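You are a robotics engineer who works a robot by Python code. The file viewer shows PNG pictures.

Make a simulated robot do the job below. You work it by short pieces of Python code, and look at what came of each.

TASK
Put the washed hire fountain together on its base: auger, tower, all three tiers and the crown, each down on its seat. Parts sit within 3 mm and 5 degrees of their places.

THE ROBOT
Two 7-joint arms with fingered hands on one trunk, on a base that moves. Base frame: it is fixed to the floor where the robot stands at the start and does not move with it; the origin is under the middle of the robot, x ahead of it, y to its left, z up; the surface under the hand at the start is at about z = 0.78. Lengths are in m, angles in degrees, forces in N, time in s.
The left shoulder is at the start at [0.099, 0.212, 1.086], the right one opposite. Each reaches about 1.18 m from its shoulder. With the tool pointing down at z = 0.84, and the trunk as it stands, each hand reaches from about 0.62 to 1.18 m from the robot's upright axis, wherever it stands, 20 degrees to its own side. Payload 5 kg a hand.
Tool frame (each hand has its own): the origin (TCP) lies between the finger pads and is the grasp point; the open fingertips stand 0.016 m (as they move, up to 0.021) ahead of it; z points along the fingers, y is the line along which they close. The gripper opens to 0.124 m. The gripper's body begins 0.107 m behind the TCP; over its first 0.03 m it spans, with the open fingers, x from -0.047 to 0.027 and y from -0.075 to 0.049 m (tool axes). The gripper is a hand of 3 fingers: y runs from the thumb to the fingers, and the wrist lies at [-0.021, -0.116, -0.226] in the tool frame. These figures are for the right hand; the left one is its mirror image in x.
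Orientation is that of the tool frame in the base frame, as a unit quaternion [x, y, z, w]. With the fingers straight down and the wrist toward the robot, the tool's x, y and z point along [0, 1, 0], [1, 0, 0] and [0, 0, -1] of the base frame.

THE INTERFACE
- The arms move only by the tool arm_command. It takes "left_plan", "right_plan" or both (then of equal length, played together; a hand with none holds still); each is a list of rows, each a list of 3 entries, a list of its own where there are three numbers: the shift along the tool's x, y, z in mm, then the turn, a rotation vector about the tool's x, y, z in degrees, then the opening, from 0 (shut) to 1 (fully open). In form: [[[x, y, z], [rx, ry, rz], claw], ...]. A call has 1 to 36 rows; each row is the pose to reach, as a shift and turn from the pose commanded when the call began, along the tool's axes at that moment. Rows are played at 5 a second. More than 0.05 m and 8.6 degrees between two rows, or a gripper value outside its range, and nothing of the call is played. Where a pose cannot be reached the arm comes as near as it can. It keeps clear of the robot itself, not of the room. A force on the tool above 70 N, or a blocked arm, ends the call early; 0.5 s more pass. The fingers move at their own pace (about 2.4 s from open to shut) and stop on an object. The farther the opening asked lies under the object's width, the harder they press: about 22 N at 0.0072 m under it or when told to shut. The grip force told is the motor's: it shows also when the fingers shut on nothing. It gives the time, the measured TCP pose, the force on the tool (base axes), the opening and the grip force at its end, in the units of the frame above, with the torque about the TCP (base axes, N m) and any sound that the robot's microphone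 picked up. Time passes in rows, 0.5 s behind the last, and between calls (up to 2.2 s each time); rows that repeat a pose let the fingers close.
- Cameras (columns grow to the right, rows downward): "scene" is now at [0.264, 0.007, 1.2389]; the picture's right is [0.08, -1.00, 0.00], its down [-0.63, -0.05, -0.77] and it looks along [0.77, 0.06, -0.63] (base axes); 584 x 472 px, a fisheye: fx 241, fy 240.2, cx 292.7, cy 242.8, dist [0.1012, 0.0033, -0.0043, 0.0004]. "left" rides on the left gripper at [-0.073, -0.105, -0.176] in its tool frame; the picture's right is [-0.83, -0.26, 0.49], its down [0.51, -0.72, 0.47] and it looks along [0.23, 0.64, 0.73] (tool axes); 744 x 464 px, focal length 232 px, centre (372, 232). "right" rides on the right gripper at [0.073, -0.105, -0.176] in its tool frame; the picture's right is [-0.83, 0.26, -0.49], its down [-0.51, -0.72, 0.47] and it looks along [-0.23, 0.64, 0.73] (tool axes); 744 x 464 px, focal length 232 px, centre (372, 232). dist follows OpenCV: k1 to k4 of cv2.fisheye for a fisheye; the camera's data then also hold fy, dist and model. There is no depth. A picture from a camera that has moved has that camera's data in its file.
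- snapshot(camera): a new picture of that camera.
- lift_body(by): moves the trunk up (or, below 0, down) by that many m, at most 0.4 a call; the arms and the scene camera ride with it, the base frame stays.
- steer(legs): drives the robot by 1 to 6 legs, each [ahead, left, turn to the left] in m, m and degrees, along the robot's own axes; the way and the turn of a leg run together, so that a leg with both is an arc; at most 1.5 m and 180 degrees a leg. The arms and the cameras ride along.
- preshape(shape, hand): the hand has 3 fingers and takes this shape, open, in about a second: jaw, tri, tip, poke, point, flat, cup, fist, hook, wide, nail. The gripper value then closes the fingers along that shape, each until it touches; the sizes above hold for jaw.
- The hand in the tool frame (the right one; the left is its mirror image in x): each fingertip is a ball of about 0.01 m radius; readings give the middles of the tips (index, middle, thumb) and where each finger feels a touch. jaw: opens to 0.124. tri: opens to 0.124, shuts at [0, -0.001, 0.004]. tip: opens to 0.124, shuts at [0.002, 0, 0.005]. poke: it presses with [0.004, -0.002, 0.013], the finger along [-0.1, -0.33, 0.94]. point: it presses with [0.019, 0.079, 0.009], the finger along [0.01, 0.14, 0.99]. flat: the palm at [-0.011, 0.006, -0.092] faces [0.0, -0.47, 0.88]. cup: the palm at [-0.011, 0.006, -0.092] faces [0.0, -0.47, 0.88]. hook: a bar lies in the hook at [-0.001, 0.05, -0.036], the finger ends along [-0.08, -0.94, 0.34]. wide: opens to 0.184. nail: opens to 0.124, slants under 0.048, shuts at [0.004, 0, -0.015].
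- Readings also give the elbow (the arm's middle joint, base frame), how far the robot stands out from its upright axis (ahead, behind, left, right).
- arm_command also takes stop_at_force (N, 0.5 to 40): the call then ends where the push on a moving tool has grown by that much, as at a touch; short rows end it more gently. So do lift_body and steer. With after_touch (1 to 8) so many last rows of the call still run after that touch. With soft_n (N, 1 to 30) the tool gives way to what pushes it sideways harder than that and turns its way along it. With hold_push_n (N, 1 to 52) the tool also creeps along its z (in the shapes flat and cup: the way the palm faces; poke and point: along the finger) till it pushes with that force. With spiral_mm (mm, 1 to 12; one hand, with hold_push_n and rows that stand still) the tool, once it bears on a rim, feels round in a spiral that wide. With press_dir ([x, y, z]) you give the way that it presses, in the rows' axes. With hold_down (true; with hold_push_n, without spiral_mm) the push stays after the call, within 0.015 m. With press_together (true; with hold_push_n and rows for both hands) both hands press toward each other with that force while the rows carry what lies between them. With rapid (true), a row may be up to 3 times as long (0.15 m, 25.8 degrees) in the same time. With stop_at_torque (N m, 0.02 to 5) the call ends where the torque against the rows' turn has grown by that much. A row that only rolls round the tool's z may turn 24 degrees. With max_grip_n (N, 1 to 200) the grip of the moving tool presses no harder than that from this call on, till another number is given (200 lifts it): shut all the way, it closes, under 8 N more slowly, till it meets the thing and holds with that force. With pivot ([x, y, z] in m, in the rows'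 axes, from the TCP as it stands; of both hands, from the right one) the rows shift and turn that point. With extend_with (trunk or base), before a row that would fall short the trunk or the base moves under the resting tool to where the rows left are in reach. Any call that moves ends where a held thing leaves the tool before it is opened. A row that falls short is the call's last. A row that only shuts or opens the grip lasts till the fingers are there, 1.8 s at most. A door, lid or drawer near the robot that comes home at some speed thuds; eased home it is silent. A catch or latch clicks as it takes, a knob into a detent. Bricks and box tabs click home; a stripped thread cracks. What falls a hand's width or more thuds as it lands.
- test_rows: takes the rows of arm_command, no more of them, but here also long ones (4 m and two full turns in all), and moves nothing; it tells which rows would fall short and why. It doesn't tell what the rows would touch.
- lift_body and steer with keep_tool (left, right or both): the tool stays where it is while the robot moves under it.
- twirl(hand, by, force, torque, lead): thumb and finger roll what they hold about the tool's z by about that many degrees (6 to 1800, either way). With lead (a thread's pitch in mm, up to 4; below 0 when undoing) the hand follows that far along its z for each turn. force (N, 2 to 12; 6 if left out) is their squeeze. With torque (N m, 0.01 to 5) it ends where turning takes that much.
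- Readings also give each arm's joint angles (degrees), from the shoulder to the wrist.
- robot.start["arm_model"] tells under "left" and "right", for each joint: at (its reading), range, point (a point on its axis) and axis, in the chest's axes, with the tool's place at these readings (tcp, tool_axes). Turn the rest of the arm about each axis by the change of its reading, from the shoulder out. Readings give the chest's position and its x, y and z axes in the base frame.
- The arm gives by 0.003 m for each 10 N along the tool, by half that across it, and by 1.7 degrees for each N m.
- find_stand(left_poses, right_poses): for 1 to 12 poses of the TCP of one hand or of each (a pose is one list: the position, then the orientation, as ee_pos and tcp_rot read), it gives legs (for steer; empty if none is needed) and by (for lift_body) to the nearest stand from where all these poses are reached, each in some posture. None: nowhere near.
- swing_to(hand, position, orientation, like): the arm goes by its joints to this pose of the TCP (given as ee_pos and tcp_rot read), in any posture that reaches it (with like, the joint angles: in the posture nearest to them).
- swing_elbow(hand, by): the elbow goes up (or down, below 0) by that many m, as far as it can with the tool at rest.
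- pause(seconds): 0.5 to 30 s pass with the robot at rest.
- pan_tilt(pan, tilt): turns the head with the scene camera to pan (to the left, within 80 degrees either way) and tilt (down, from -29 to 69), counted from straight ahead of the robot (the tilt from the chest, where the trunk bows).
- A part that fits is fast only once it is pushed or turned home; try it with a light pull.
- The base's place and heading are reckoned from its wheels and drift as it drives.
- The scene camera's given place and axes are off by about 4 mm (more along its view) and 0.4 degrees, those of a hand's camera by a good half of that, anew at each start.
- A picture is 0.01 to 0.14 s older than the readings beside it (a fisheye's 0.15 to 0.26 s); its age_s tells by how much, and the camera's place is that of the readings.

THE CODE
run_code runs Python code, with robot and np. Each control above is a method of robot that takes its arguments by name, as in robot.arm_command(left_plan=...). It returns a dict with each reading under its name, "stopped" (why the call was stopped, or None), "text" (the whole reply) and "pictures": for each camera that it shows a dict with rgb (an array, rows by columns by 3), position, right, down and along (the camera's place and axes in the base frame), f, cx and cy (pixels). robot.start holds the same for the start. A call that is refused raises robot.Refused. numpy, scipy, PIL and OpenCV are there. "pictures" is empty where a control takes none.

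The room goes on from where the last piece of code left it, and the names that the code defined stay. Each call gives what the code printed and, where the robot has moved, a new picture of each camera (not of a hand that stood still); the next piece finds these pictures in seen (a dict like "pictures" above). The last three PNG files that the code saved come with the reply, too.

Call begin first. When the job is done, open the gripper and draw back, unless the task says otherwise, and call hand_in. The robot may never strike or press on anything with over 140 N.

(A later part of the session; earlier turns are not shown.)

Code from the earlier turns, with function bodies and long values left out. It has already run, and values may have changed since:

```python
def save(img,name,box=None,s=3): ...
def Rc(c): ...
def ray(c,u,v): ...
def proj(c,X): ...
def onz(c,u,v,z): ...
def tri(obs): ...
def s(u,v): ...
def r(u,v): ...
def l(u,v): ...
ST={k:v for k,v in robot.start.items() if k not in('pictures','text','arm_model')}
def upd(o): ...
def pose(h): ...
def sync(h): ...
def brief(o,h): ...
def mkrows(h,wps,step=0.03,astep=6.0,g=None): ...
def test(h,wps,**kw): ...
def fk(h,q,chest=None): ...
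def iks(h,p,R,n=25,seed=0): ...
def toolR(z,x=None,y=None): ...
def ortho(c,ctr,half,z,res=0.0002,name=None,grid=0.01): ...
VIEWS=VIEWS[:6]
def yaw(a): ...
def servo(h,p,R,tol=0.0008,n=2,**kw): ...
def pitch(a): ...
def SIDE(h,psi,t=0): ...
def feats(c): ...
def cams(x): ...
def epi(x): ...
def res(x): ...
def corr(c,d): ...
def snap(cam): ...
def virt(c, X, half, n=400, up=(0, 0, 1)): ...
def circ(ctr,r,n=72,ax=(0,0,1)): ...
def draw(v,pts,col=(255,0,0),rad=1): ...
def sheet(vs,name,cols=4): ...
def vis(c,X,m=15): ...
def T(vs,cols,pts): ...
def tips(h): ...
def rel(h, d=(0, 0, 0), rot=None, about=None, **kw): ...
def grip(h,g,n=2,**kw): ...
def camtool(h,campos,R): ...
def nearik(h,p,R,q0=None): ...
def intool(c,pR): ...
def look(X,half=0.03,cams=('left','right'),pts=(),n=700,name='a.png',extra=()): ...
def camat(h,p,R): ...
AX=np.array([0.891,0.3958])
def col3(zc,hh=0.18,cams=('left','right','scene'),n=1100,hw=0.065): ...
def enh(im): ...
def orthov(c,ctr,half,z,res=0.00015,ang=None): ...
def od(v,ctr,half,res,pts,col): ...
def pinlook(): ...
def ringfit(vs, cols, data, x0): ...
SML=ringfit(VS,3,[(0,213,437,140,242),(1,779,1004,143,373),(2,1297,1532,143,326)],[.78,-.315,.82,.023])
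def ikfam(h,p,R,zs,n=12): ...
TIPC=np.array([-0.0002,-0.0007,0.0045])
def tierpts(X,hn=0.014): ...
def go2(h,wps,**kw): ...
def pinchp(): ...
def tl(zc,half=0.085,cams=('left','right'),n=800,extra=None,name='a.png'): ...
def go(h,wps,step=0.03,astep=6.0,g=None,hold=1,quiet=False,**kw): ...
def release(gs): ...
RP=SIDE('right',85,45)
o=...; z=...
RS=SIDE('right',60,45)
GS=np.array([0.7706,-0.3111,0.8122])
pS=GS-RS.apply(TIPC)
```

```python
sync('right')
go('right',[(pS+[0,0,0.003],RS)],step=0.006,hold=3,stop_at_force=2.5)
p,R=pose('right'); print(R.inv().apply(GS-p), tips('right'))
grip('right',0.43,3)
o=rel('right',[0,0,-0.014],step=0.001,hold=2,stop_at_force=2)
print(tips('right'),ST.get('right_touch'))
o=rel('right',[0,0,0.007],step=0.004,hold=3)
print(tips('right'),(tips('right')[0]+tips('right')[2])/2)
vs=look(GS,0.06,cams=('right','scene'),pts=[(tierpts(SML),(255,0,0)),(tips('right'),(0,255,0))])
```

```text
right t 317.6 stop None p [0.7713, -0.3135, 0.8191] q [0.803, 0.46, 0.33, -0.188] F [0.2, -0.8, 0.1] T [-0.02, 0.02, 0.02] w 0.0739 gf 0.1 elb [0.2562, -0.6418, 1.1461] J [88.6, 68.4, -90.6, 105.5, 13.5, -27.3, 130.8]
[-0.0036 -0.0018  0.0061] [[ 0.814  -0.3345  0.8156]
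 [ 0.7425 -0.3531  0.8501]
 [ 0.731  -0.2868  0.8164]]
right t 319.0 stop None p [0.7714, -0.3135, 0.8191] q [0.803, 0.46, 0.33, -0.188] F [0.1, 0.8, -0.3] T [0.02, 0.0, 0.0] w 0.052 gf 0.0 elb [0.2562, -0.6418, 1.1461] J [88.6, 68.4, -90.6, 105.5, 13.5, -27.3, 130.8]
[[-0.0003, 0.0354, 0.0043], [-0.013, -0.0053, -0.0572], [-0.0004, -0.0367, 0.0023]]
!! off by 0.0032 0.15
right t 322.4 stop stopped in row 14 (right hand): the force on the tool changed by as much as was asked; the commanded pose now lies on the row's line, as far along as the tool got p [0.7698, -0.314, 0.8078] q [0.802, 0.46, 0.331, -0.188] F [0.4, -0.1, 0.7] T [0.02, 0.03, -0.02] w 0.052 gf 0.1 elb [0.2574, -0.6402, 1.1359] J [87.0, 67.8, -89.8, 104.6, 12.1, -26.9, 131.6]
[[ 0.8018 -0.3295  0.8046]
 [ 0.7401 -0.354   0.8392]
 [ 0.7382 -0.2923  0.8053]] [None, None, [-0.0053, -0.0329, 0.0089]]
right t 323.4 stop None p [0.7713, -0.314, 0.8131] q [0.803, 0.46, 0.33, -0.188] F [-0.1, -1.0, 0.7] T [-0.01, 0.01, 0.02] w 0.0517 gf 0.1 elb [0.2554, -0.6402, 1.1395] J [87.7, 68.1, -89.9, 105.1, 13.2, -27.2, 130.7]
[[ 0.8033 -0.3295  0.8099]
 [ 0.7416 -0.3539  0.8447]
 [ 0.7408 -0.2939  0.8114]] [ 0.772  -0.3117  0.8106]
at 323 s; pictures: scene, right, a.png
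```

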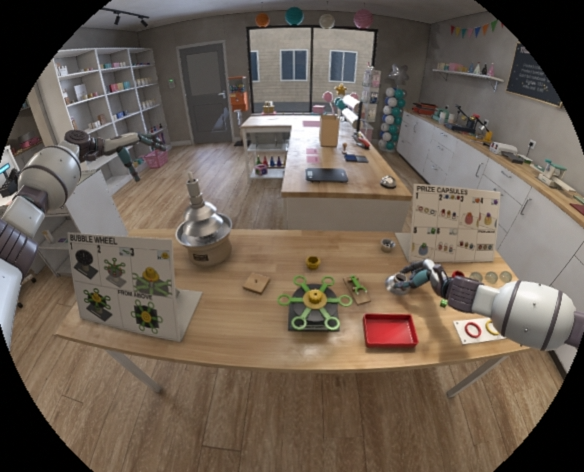

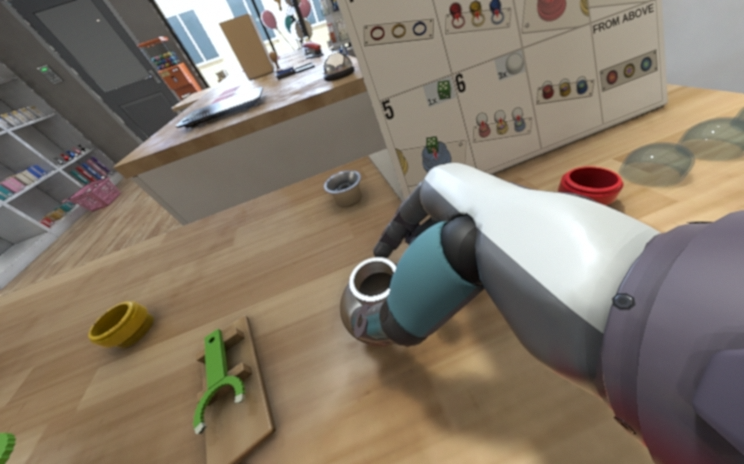

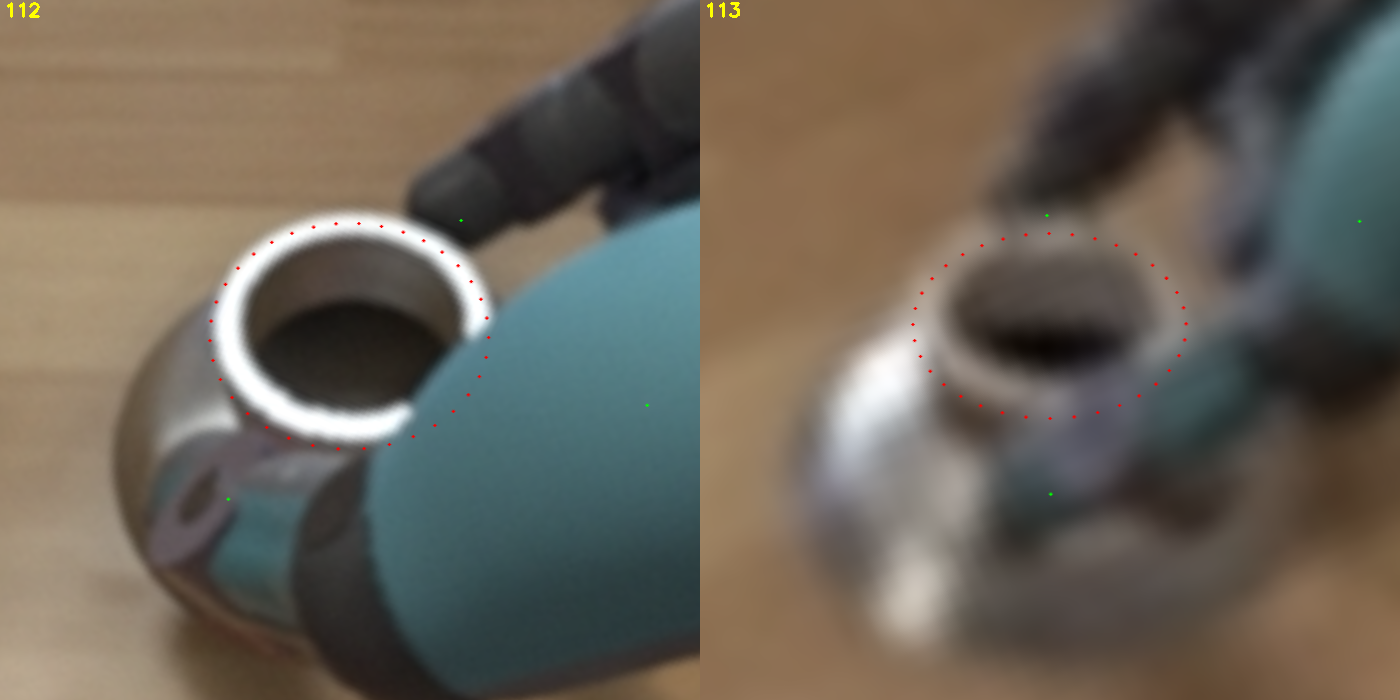

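```python
o=rel('right',[0,0,0.0012],hold=2,quiet=True)
o=grip('right',0.0,6,max_grip_n=6); print(ST.get('right_touch'),ST['right_mean force'])
o=grip('right',0.0,4,max_grip_n=16); print(ST.get('right_touch'),ST['right_mean force'],tips('right'))
ca=snap('right')
o=rel('right',[0,0,0.03],step=0.005,hold=4); print(ST.get('right_touch'),ST['right_mean force'])
cb=snap('right'); cs=snap('scene')
vs=[virt(intool(c,c['R']),[-0.015,0,0.015],0.07,600,up=(0.707,0,-0.707)) for c in (ca,cb,cs)]
p,R=ca['R']
for v in vs: draw(v,R.inv().apply(np.r_[circ(SML[:3],SML[3],36),circ([SML[0],SML[1],0.7795],0.0456,72)]-p),rad=1)
sheet(vs,'a.png',3)
```

```text
right t 326.1 stop None p [0.7707, -0.3131, 0.8144] q [0.803, 0.46, 0.33, -0.188] F [0.0, 0.5, -0.3] T [0.0, 0.0, 0.02] w 0.0414 gf 6.0 elb [0.2566, -0.6407, 1.1399] J [87.8, 68.2, -89.9, 105.2, 13.4, -27.2, 130.5]
[[0.0006, 0.0281, 0.0049], [-0.0125, -0.0043, -0.0697], [0.0003, -0.0328, 0.0028]]
[[0.0004, 0.0209, 0.0037], None, [-0.0008, -0.0243, 0.0021]] [-0.09, 0.05, 0.13]
right t 327.0 stop None p [0.7708, -0.3131, 0.8143] q [0.803, 0.46, 0.33, -0.188] F [-0.8, -0.1, -0.2] T [-0.05, -0.04, 0.01] w 0.0399 gf 15.8 elb [0.2527, -0.6438, 1.1406] J [87.8, 68.2, -89.9, 105.1, 13.3, -27.2, 130.6]
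[[0.0022, 0.0265, 0.0055], [-0.0128, -0.0032, -0.0708], [0.0001, -0.0312, 0.0033]]
[[0.0001, 0.0217, 0.0042], None, [-0.0012, -0.0242, 0.002]] [0.07, -0.5, 0.05] [[ 0.7964 -0.3218  0.812 ]
 [ 0.7382 -0.3622  0.8557]
 [ 0.7451 -0.2952  0.812 ]]
right t 329.1 stop None p [0.7714, -0.3141, 0.844] q [0.803, 0.46, 0.33, -0.188] F [-0.7, -0.3, -0.9] T [0.0, 0.0, 0.01] w 0.0399 gf 16.0 elb [0.2479, -0.6494, 1.1568] J [90.6, 69.5, -90.1, 107.3, 18.2, -28.5, 126.9]
[[0.0001, 0.021, 0.0036], None, [-0.0009, -0.0241, 0.0017]] [0.43, -0.01, -0.68]
at 329 s; pictures: scene, right, a.png
```

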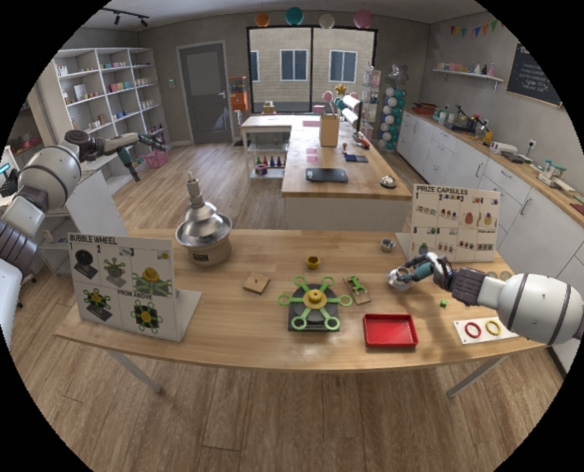

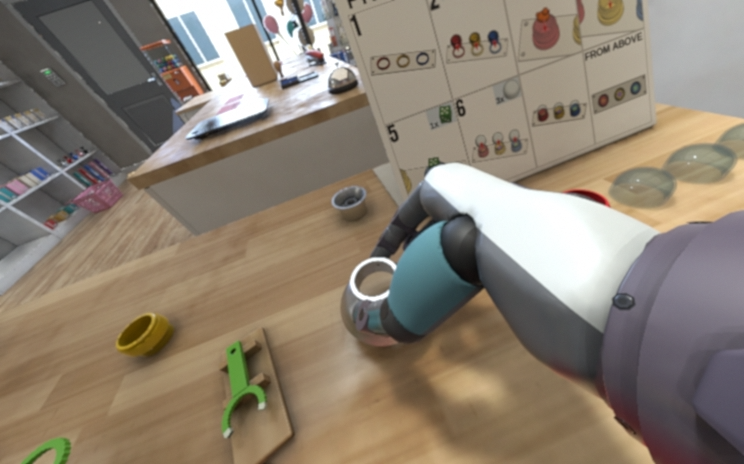

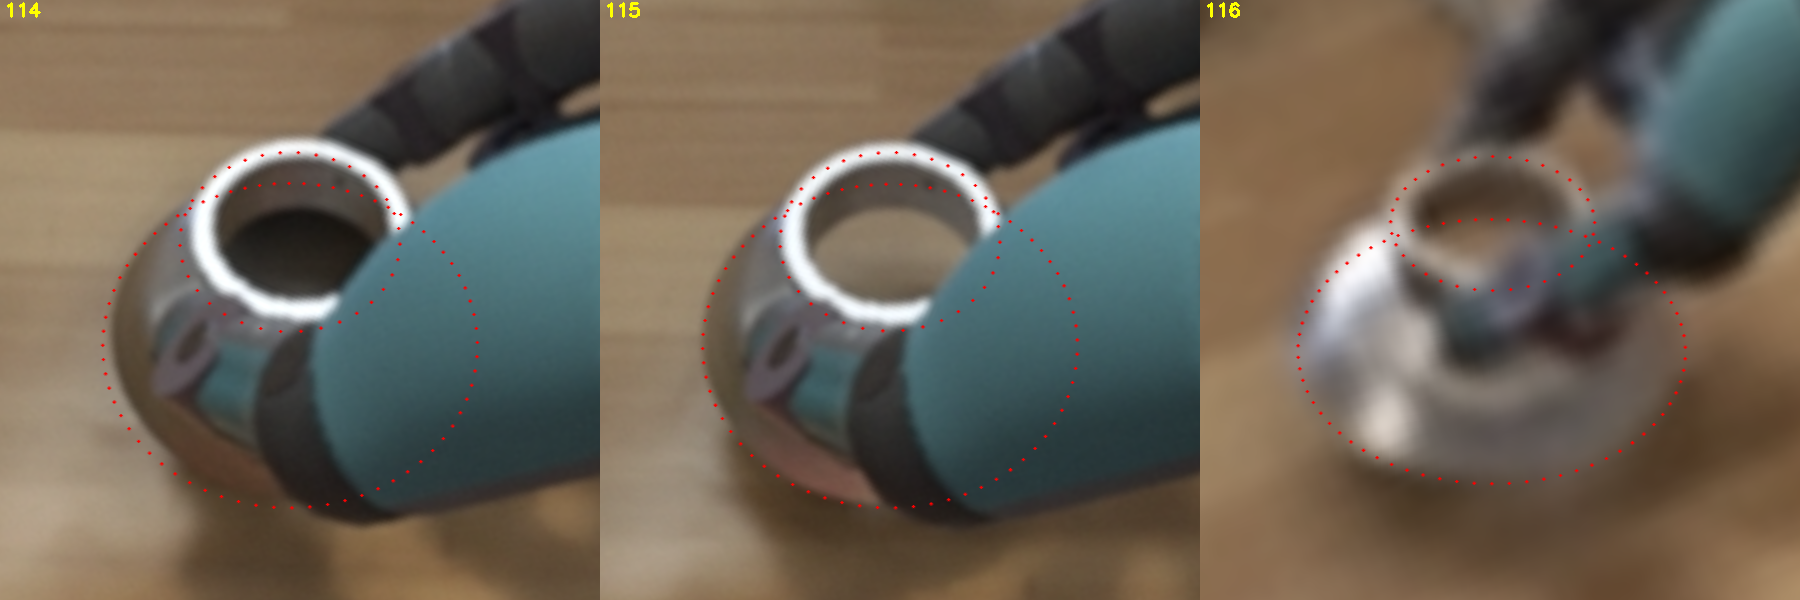

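```python
PIN=np.array([-0.0004,-0.0014,0.0033])
sync('right')
go('right',[([0.78,-0.30,1.02],RS),([0.83,-0.05,1.19],SIDE('right',72,45))],step=0.02,hold=0); print(ST.get('right_touch'))
go('right',[([0.885,0.25,1.19],RP)],step=0.02,hold=2); print(ST.get('right_touch'))
sync('right')
go('right',[(np.r_[AX,1.185]-RP.apply(PIN),RP)],step=0.015,hold=2)
sync('right')
go('right',[(np.r_[AX,1.118]-RP.apply(PIN),RP)],step=0.008,hold=3,stop_at_force=2.5); print(pinchp())
z=pinchp()[2]
vs=tl(1.10,half=0.055,extra=np.r_[circ([*AX,z+0.006],0.0233,36),circ([*AX,z-0.0325],0.0456,72)])
```

```text
right t 334.7 stop None p [0.8292, -0.0487, 1.1923] q [0.747, 0.543, 0.311, -0.227] F [-0.1, -0.2, -1.2] T [0.01, 0.02, 0.0] w 0.0389 gf 15.7 elb [0.4142, -0.5419, 1.2809] J [122.9, 48.0, -86.3, 107.7, 59.7, -52.4, 104.9]
[[0.0005, 0.0211, 0.0039], None, [-0.0012, -0.0238, 0.0023]]
!! off by 0.0047 0.32
right t 338.6 stop None p [0.8812, 0.249, 1.1925] q [0.68, 0.625, 0.284, -0.257] F [0.0, -0.5, -0.1] T [0.02, 0.01, -0.01] w 0.0388 gf 16.3 elb [0.5426, -0.3005, 1.2898] J [123.7, 15.2, -87.3, 81.0, 63.6, -47.5, 98.3]
[[0.0001, 0.0215, 0.0045], None, [-0.0011, -0.0239, 0.0016]]
right t 341.5 stop None p [0.8936, 0.3938, 1.1874] q [0.681, 0.625, 0.28, -0.26] F [0.2, -0.3, 0.0] T [-0.01, -0.04, 0.05] w 0.0371 gf 16.0 elb [0.5446, -0.1535, 1.2895] J [123.0, -2.7, -86.7, 62.0, 63.4, -47.2, 96.8]
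right t 344.9 stop None p [0.8911, 0.3949, 1.1216] q [0.681, 0.624, 0.284, -0.258] F [1.0, 0.1, -0.7] T [0.0, 0.03, 0.01] w 0.0371 gf 16.0 elb [0.5491, -0.1587, 1.2585] J [119.6, -2.0, -89.7, 64.1, 57.9, -44.0, 101.4]
[0.8899 0.3971 1.119 ]
at 345 s; pictures: scene, right, a.png
```

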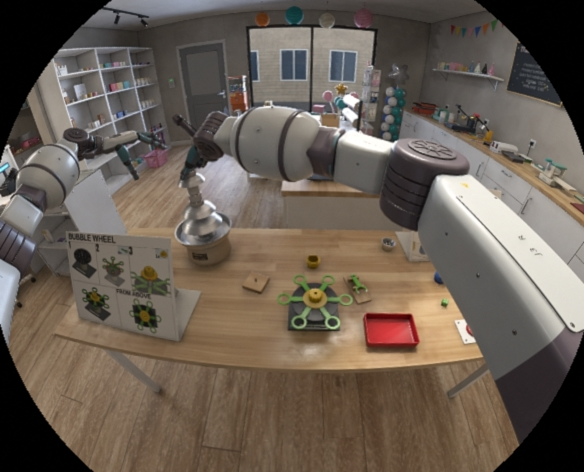

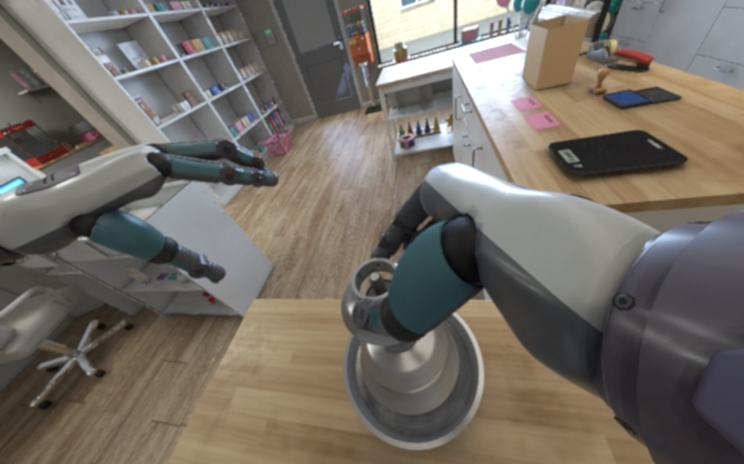

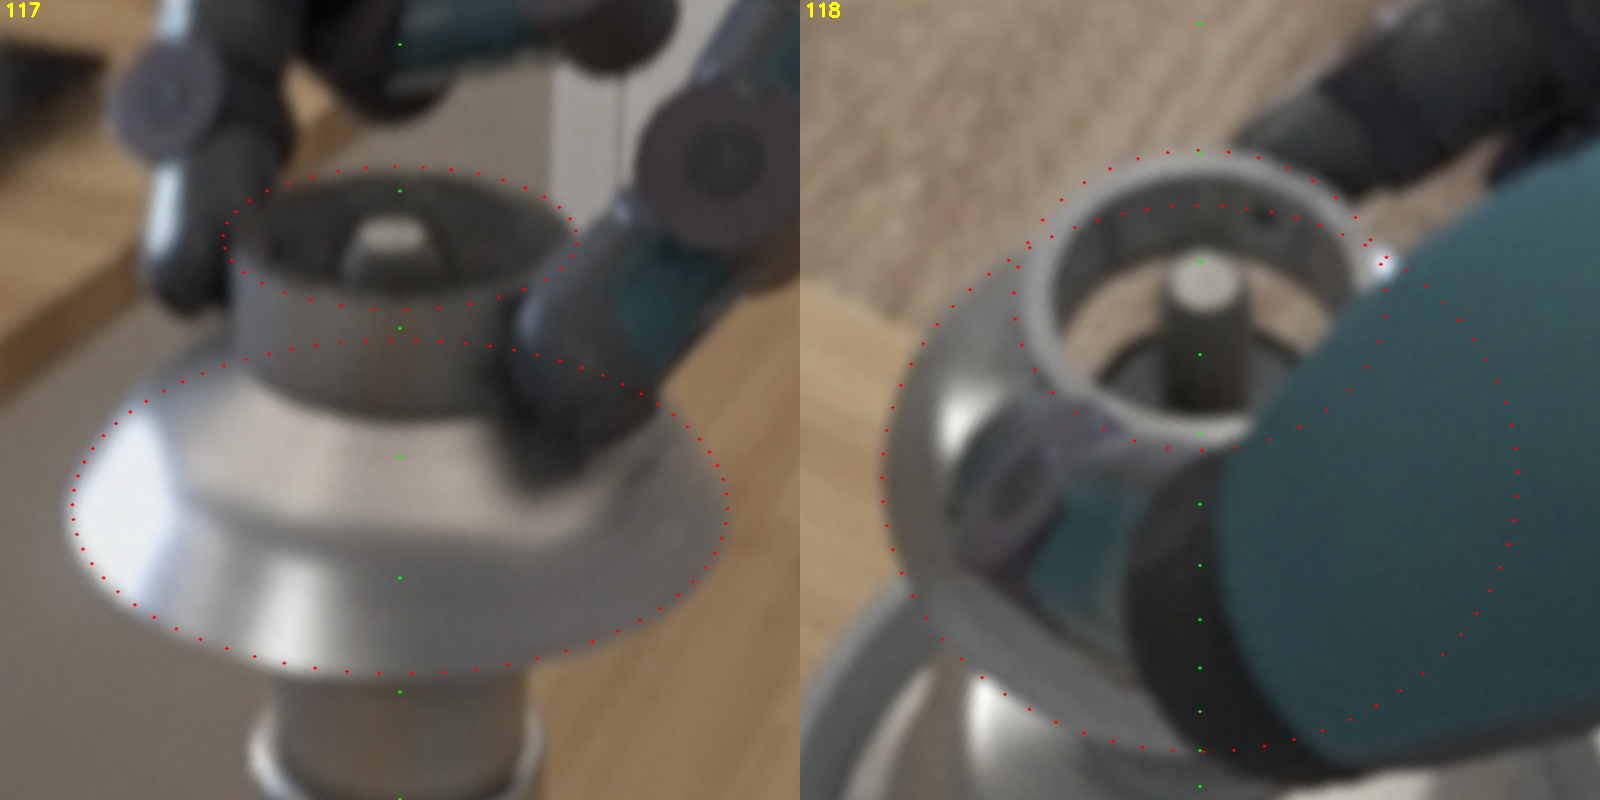

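```python
o=rel('right',[0.0005,-0.0002,-0.004],step=0.003,hold=1,quiet=True)
o=rel('right',[0,0,-0.03],step=0.0015,hold=2,stop_at_force=2.5); print(pinchp(),ST.get('right_mean force'),ST.get('right_touch'))
if not o['stopped']:
    o=rel('right',[0,0,-0.032],step=0.0015,hold=2,stop_at_force=3); print(pinchp(),ST.get('right_mean force'),ST.get('right_touch'))
z=pinchp()[2]
vs=tl(z,half=0.07,extra=np.r_[circ([*AX,z+0.006],0.0233,36),circ([*AX,z-0.0325],0.0456,72)])
```

```text
right t 350.2 stop None p [0.8915, 0.3947, 1.0877] q [0.681, 0.624, 0.284, -0.258] F [0.2, -0.2, -0.6] T [-0.04, -0.01, 0.01] w 0.0377 gf 15.9 elb [0.5495, -0.1587, 1.2386] J [117.2, -2.1, -90.9, 63.9, 55.3, -42.3, 102.8]
[0.8903 0.3969 1.0851] [0.27, 0.05, -0.72] [[-0.0003, 0.0209, 0.004], None, [-0.0009, -0.0216, 0.0021]]
!! off by 0.0037 0.08
right t 355.2 stop stopped in row 22 (right hand): the force on the tool changed by as much as was asked; the commanded pose now lies on the row's line, as far along as the tool got p [0.892, 0.3937, 1.0592] q [0.68, 0.624, 0.284, -0.258] F [0.2, 0.6, 1.8] T [-0.02, -0.07, 0.0] w 0.0374 gf 16.1 elb [0.5461, -0.1584, 1.2225] J [115.8, -2.0, -92.1, 64.0, 53.2, -40.9, 104.4]
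[0.8908 0.3959 1.0566] None [[0.0001, 0.0209, 0.0038], None, [-0.0009, -0.0226, 0.0021]]
at 355 s; pictures: scene, right, a.png
```

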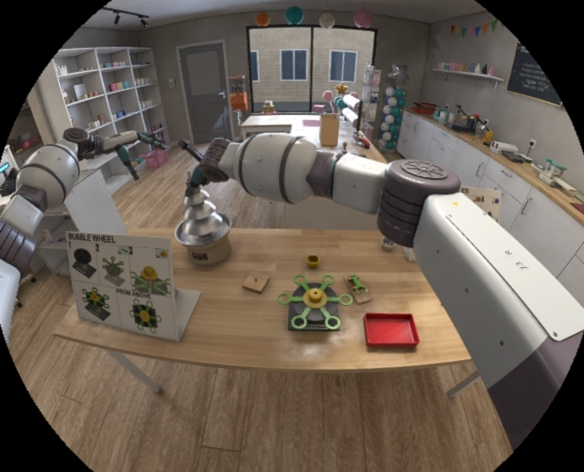

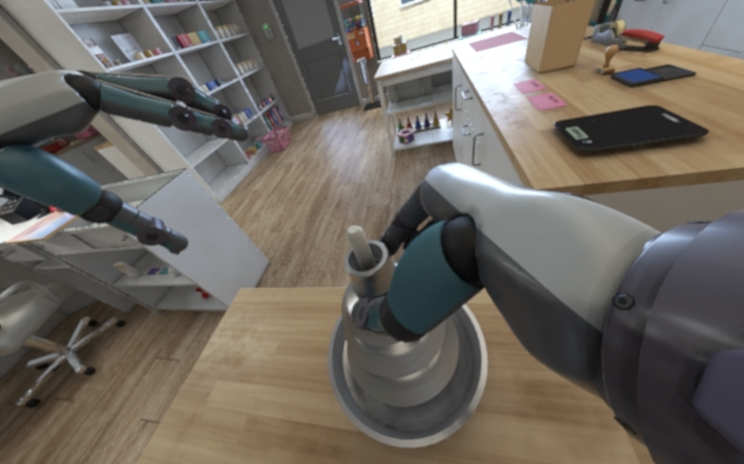

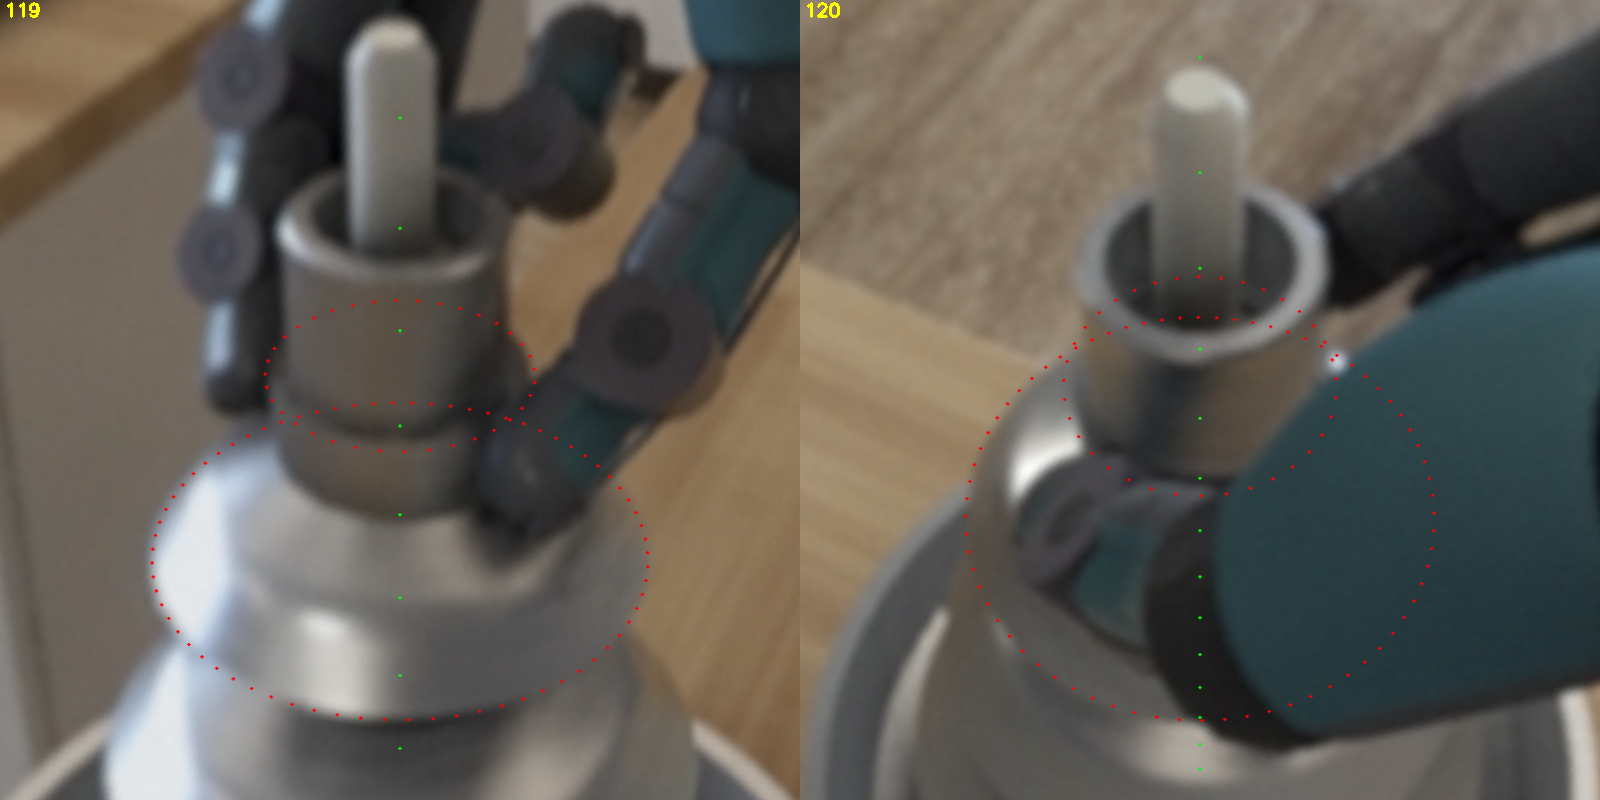

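```python
o=rel('right',[0,0,0.0005],hold=2,quiet=True); print(pinchp(),ST.get('right_mean force'))
release((0.33,0.39,0.47,0.55,0.6,0.6))
p,R=pose('right'); z=R.apply([0,0,1])
rel('right',-0.02*z+[0,-0.005,0.003],step=0.008,hold=0,quiet=True,stop_at_force=4)
rel('right',-0.07*z+[0,-0.02,0],step=0.02,hold=3)
vs=tl(1.02,half=0.11,extra=np.r_[circ([*AX,1.030],0.0456,72),circ([*AX,0.974],0.0587,72),circ([*AX,0.9188],0.073,72)])
VC=[virt(VIEWS[i],[0.967,-0.3114,0.797],(0.045,0.04),480) for i in (9,10,12,109,110,112)]; sheet(VC,'b.png',3)
VK=[virt(VIEWS[i],[0.98,-0.37,0.88],(0.16,0.18),600) for i in (2,8,18,109)]; sheet(VK,'c.png',4)
```

```text
[0.8907 0.396  1.0567] [0.39, 0.88, 1.11]
right t 358.8 stop None p [0.892, 0.3935, 1.0591] q [0.681, 0.624, 0.284, -0.258] F [-1.8, 0.2, 0.4] T [0.0, 0.03, -0.07] w 0.0747 gf 0.0 elb [0.5461, -0.1584, 1.2225] J [115.8, -2.0, -92.1, 64.0, 53.3, -40.9, 104.4]
right t 362.0 stop None p [0.8866, 0.3058, 1.1262] q [0.68, 0.625, 0.285, -0.258] F [0.4, -0.3, 0.7] T [0.0, 0.01, 0.0] w 0.0747 gf 0.0 elb [0.5504, -0.2532, 1.2562] J [120.1, 8.9, -89.7, 76.0, 57.6, -44.6, 102.4]
at 362 s; pictures: scene, right, a.png, b.png
```

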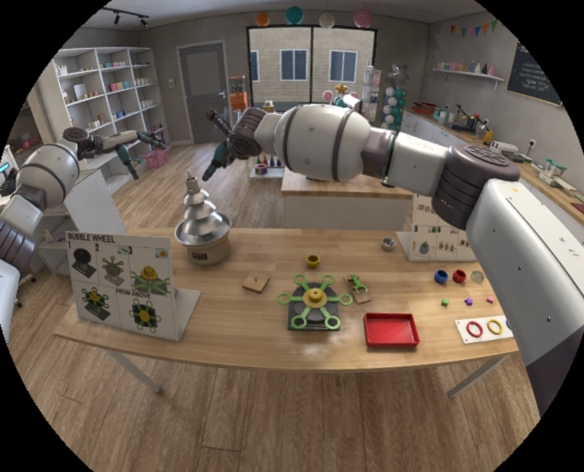

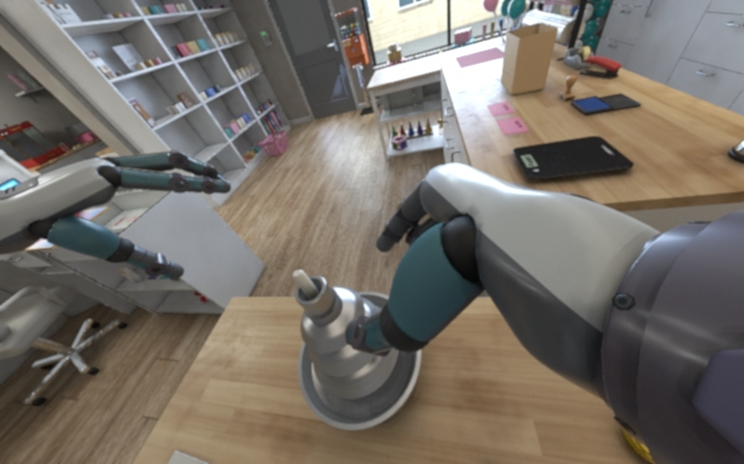

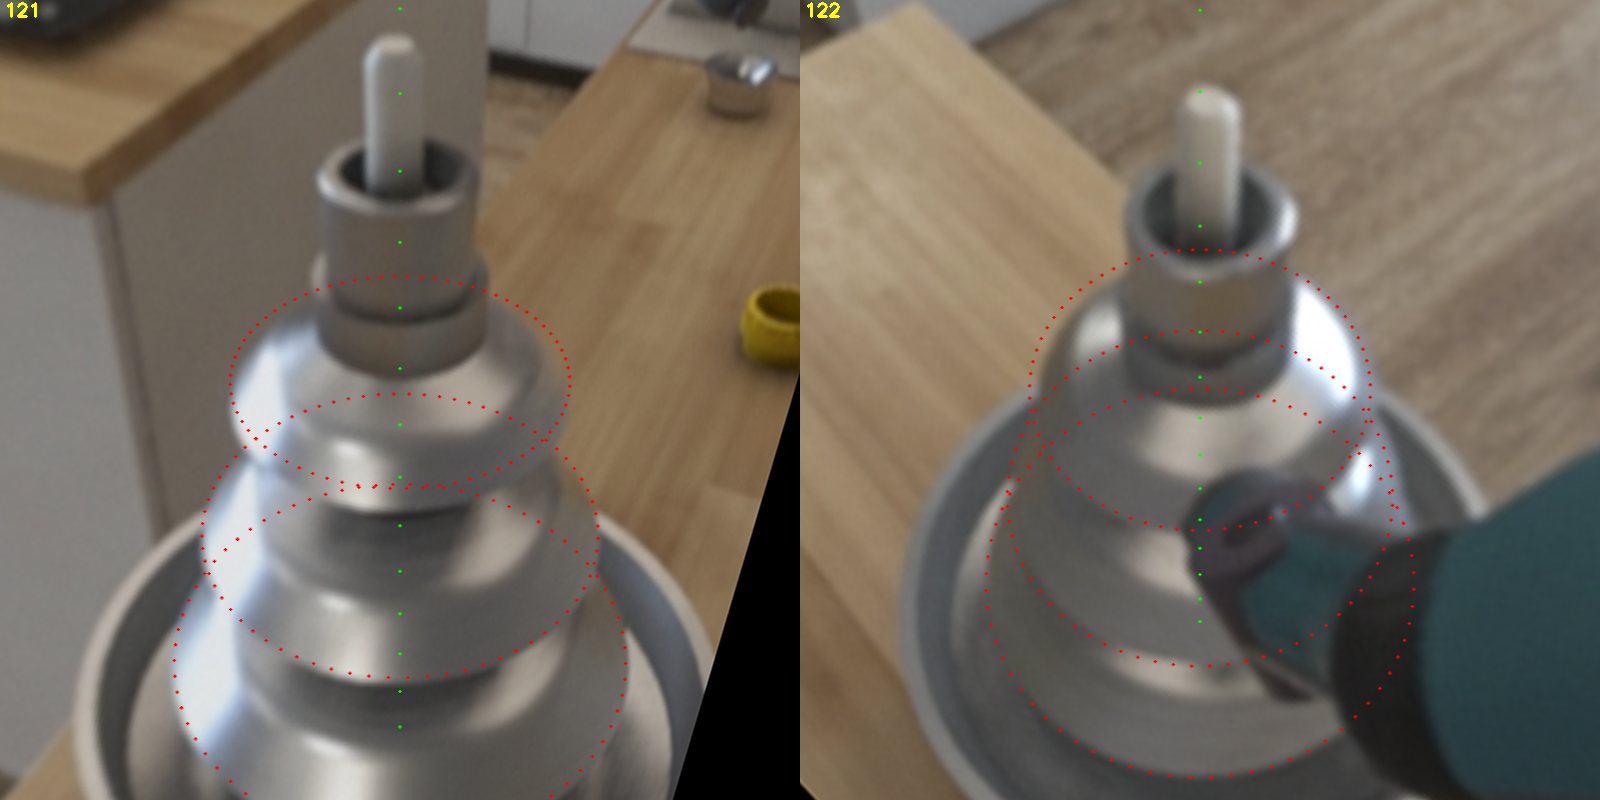

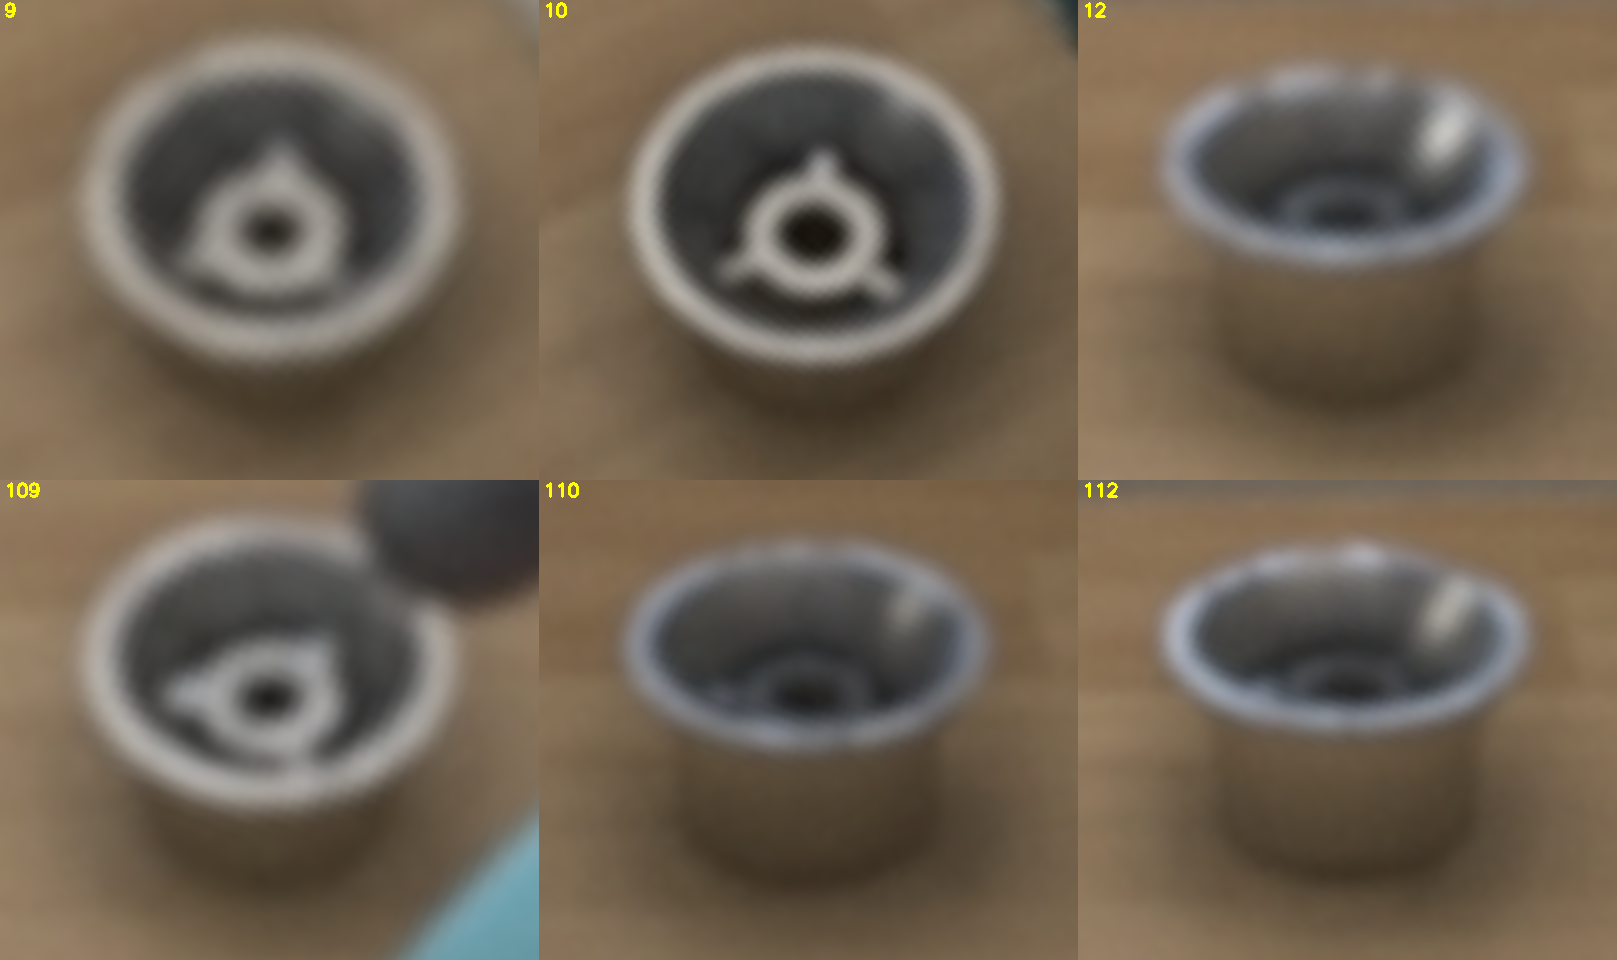

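```python
CRW=ringfit(VC,3,[(0,80,461,35,362),(1,628,1000,44,364),(2,1162,1530,65,265),(3,80,459,517,808),(4,625,990,540,748),(5,1163,1531,545,730)],[.967,-.311,.811,.029])
ringfit(VC,3,[(1,None,None,None,420),(2,1212,1480,None,410),(3,None,None,None,893),(4,677,942,None,888),(5,1215,1480,None,884)],[.967,-.311,.78,.022])
ringfit(VC,3,[(1,745,888,170,298),(0,198,345,168,298),(3,200,340,640,758),(2,1282,1408,183,None),(4,745,870,660,None)],[.967,-.311,.80,.012])
sheet(VK,'k.png',2)
```

```text
[ 0.9651 -0.3112  0.8143  0.0303] [-6.  1. -5. 10.  6. -3.  5.  3.  3. -2. -1.  7. -0.  4. -6. -2.  6. -4. -3. -0.  5. -2. -4. -2.]
[ 0.9645 -0.3115  0.7809  0.0225] [ 5. -2. -0.  4. -5.  2.  1. -1.  1. -0. -1.]
[ 0.9651 -0.3113  0.8028  0.0116] [  3.   4.  -1.   7.  -6.   1.  -3.   9.   2.   2. -13.  -3.   6.  -8.   3.   8.  -7.   1.]
at 362 s; pictures: k.png
```

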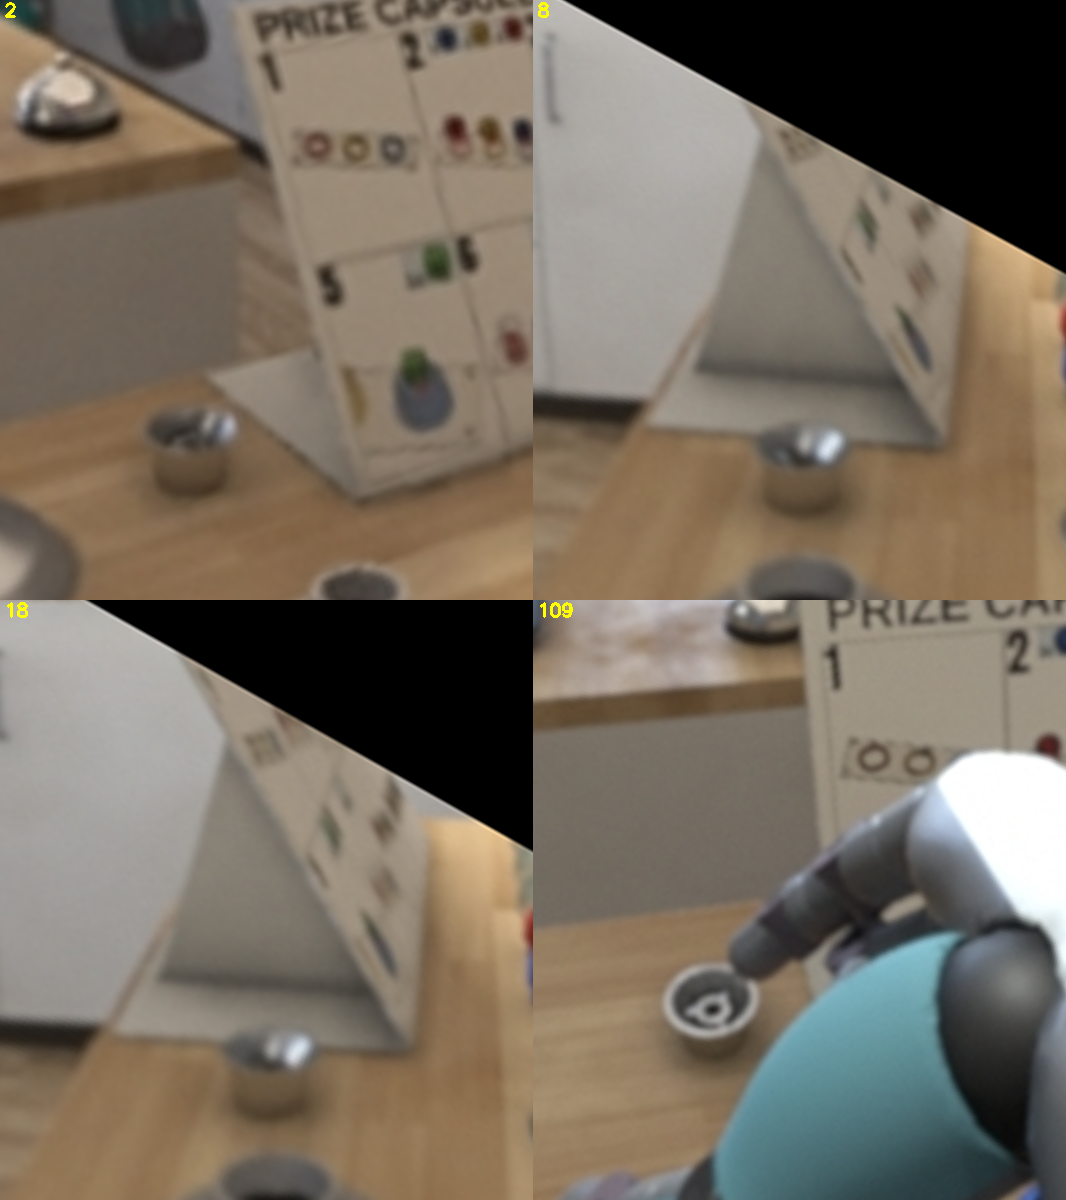

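```python
K0=T(VK,2,[(358,497),(943,447),(410,1050)])
K1=T(VK,2,[(207,377),(648,428),(112,1033)])
# upper point of the card's left edge: on the plane y = K0.y
for v,u,w in((VK[0],236,0),(VK[1],745-533,100),(VK[2],183,60),(VK[3],803-533,20)):
    d=ray(v,u,w); print(v['position']+d*(K0[1]-v['position'][1])/d[1])
GC=np.array([0.965,-0.3113,0.7965])
def carddist(X):
    # card face: from K0 up and back, y below K0.y
    e=np.array([0.15,0,0.26]);L=np.linalg.norm(e);e/=L
    s_=np.clip((X-K0)@e,0,L); Q=K0+s_[:,None]*e; Q[:,1]=np.minimum(X[:,1],K0[1]); return np.linalg.norm(X-Q,axis=1)
HAND=np.array([[0,0.047,0.004,.012],[0,0.06,-0.02,.014],[0.003,0.07,-0.05,.015],[0.005,0.062,-0.09,.022],[-0.02,0.06,-0.085,.02],[-0.015,0.05,-0.045,.014],[-0.01,0.02,-0.12,.035],[-0.015,-0.04,-0.16,.04],[-0.021,-0.116,-0.226,.06]])
for psi in(-10,0,10,20,30,45):
    Rk=SIDE('right',psi,45); X=GC-Rk.apply(TIPC)+Rk.apply(HAND[:,:3]); q,e=nearik('right',GC,Rk,np.array([90,45,-85,85,10,-40,130.]))
    print(psi,(carddist(X)-HAND[:,3]).round(3),q.round(),round(e,3),fk('right',q)[2][[3,5]].round(2).tolist())
```

```text
[ 0.8915 -0.383   0.7833] [[-0.9, 4.6], [-0.8, -0.7], [-0.4, -3.5]]
[ 1.0822 -0.3782  0.779 ] [[-0.3, 2.2], [-1.0, -0.3], [0.4, -1.9]]
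[ 1.0425 -0.383   1.0469]
[ 1.0147 -0.383   0.997 ]
[ 1.0313 -0.383   1.0199]
[ 1.057  -0.383   1.0182]
-10 [ 0.043  0.015 -0.005  0.024  0.03   0.016  0.061  0.125  0.204] [ 88.  29. -76.  69.  12. -89. 160.] 0.0 [[0.46, -0.41, 1.03], [0.81, -0.17, 0.94]]
0 [ 0.05   0.021 -0.01   0.012  0.016  0.008  0.048  0.113  0.193] [ 88.  34. -77.  74.  11. -81. 156.] 0.0 [[0.44, -0.45, 1.04], [0.79, -0.2, 0.94]]
10 [0.056 0.03  0.001 0.001 0.004 0.006 0.036 0.101 0.182] [ 88.  38. -78.  78.  11. -72. 151.] 0.0 [[0.42, -0.48, 1.04], [0.77, -0.23, 0.94]]
20 [ 0.064  0.039  0.013 -0.011 -0.008  0.01   0.023  0.088  0.169] [ 88.  42. -79.  80.  12. -62. 146.] 0.0 [[0.41, -0.5, 1.05], [0.76, -0.26, 0.94]]
30 [ 0.071  0.049  0.025 -0.02  -0.019  0.019  0.011  0.076  0.157] [ 88.  45. -81.  80.  14. -52. 140.] 0.0 [[0.39, -0.52, 1.06], [0.76, -0.3, 0.94]]
45 [ 0.082  0.063  0.043 -0.     0.002  0.034 -0.006  0.058  0.138] [ 91.  48. -85.  78.  21. -34. 128.] 0.0 [[0.39, -0.54, 1.09], [0.76, -0.35, 0.94]]
at 362 s; pictures: none, as the robot has not moved
```

```python
HAND=np.array([[0,0.042,0.004,.012],[0,0.055,-0.02,.014],[0.003,0.066,-0.05,.015],[0.005,0.062,-0.09,.022],[-0.02,0.06,-0.085,.02],[-0.015,0.05,-0.045,.014],[-0.01,0.02,-0.12,.035],[-0.015,-0.04,-0.16,.04],[-0.021,-0.116,-0.226,.06]])
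for t in(45,60,70,80,90):
    print(t,[(psi,round(float((carddist(GC-SIDE('right',psi,t).apply(TIPC)+SIDE('right',psi,t).apply(HAND[:,:3]))-HAND[:,3]).min()),3)) for psi in(-45,-30,-15,0,15,30,45,60,75,90,105)])
for psi,t in((60,70),(75,70),(75,75),(60,80),(-35,50)):
    q,e=nearik('right',GC,SIDE('right',psi,t),np.array([90,45,-85,85,10,-40,130.])); print(psi,t,q.round(),round(e,3),fk('right',q)[2][[3,5]].round(2).tolist())
for t in(60,70,75,80):
  for psi in(75,95,115):
    q,e=nearik('right',np.r_[AX,1.16],SIDE('right',psi,t),np.array(ST['right_joint angles'])); print('place',psi,t,q.round(),round(e,3))
```

```text
45 [(-45, 0.031), (-30, 0.02), (-15, 0.004), (0, -0.008), (15, -0.005), (30, -0.02), (45, -0.006), (60, -0.026), (75, -0.022), (90, -0.01), (105, -0.04)]
60 [(-45, 0.027), (-30, 0.015), (-15, -0.001), (0, -0.002), (15, -0.015), (30, -0.017), (45, -0.009), (60, -0.026), (75, -0.028), (90, -0.011), (105, -0.018)]
70 [(-45, 0.025), (-30, 0.009), (-15, -0.003), (0, -0.007), (15, -0.017), (30, -0.012), (45, -0.007), (60, -0.017), (75, -0.018), (90, -0.008), (105, -0.005)]
80 [(-45, 0.018), (-30, 0.003), (-15, -0.003), (0, -0.013), (15, -0.016), (30, -0.005), (45, 0.001), (60, -0.001), (75, 0.002), (90, 0.008), (105, 0.01)]
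90 [(-45, 0.009), (-30, -0.002), (-15, -0.012), (0, -0.008), (15, -0.008), (30, 0.006), (45, 0.015), (60, 0.018), (75, 0.023), (90, 0.028), (105, 0.032)]
60 70 [100.  43. -90.  71.  49. -44.  83.] 0.0 [[0.43, -0.51, 1.12], [0.82, -0.34, 1.0]]
75 70 [ 97.  44. -84.  67.  64. -37.  54.] 0.0 [[0.42, -0.51, 1.11], [0.83, -0.38, 1.0]]
75 75 [ 99.  43. -86.  67.  60. -41.  56.] 0.0 [[0.43, -0.51, 1.12], [0.83, -0.36, 1.01]]
60 80 [101.  40. -89.  69.  47. -54.  78.] 0.0 [[0.45, -0.49, 1.12], [0.83, -0.31, 1.01]]
-35 50 [  93.   15.  -73.   45.   18. -101.  167.] 0.0 [[0.5, -0.3, 1.05], [0.9, -0.12, 0.96]]
place 75 60 [127. -11. -91.  54.  63. -63.  98.] 0.0
place 95 60 [124.  -8. -85.  51.  73. -54.  70.] 0.0
place 115 60 [119. -12. -72.  38.  85. -57.  33.] 0.0
place 75 70 [128. -17. -90.  44.  66. -70.  87.] 0.0
place 95 70 [126. -13. -86.  44.  73. -62.  64.] 0.0
place 115 70 [122. -15. -76.  35.  81. -60.  32.] 0.0
place 75 75 [129. -21. -90.  36.  67. -73.  81.] 0.0
place 95 75 [127. -17. -86.  40.  72. -65.  61.] 0.0
place 115 75 [124. -17. -78.  33.  80. -62.  31.] 0.0
place 75 80 [129. -23. -90.  34.  66. -75.  78.] 0.044
place 95 80 [128. -20. -86.  34.  72. -68.  57.] 0.0
place 115 80 [125. -19. -79.  31.  78. -63.  30.] 0.0
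at 362 s; pictures: none, as the robot has not moved
```

```python
sync('right')
for psi,t in((-35,45),(-35,55),(-30,40)):
    Rk=SIDE('right',psi,t); pk=GC-Rk.apply(TIPC)
    print(psi,t,(carddist(pk+Rk.apply(HAND[:,:3]))-HAND[:,3]).round(3))
    test('right',[([0.85,0.1,1.12],SIDE('right',70,t)),([0.88,-0.18,1.0],SIDE('right',10,t)),(pk+[-0.03,0.03,0.07],Rk),(pk,Rk),(pk+[-0.03,0.03,0.07],Rk),([0.88,-0.18,1.05],SIDE('right',10,t)),([0.85,0.1,1.17],SIDE('right',70,t)),(np.r_[AX,1.17],SIDE('right',85,t)),(np.r_[AX,1.09],SIDE('right',85,t))])
    ikfam('right',pk,Rk,(1.0,1.05,1.1),n=4)
```

```text
-35 45 [0.039 0.023 0.029 0.056 0.065 0.044 0.09  0.149 0.222]
every row is in reach
right fingertips at the last pose, as now bent (base frame): [[0.938, 0.395, 1.086], [0.883, 0.347, 1.121], [0.843, 0.402, 1.088]]
   elbz 1.0 [  85.   13.  -57.   48.   -2. -103.  164.]
   elbz 1.05 [  93.   16.  -79.   48. -161.  102.   -7.]
   elbz 1.1 [ 101.   17.  -99.   48. -141.   98.    0.]
-35 55 [0.039 0.021 0.024 0.048 0.06  0.041 0.081 0.136 0.204]
every row is in reach
right fingertips at the last pose, as now bent (base frame): [[0.938, 0.394, 1.085], [0.883, 0.353, 1.129], [0.843, 0.402, 1.087]]
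   elbz 1.0 [  85.    9.  -43.   44.   -8. -104.  151.]
   elbz 1.05 [  93.   15.  -70.   44. -161.  103.  -18.]
   elbz 1.05 [  93.   15.  -70.   44.   19. -103.  162.]
   elbz 1.1 [ 101.   16.  -92.   44. -139.   98.  -11.]
-30 40 [0.04  0.021 0.024 0.053 0.059 0.039 0.088 0.149 0.225]
every row is in reach
right fingertips at the last pose, as now bent (base frame): [[0.938, 0.395, 1.086], [0.882, 0.344, 1.116], [0.843, 0.402, 1.088]]
   elbz 1.0 [  85.   18.  -65.   55.    1. -101.  168.]
   elbz 1.05 [  93.   20.  -84.   55. -162.   99.   -3.]
   elbz 1.1 [ 101.   20. -102.   55. -146.   96.    4.]
at 362 s; pictures: scene
```

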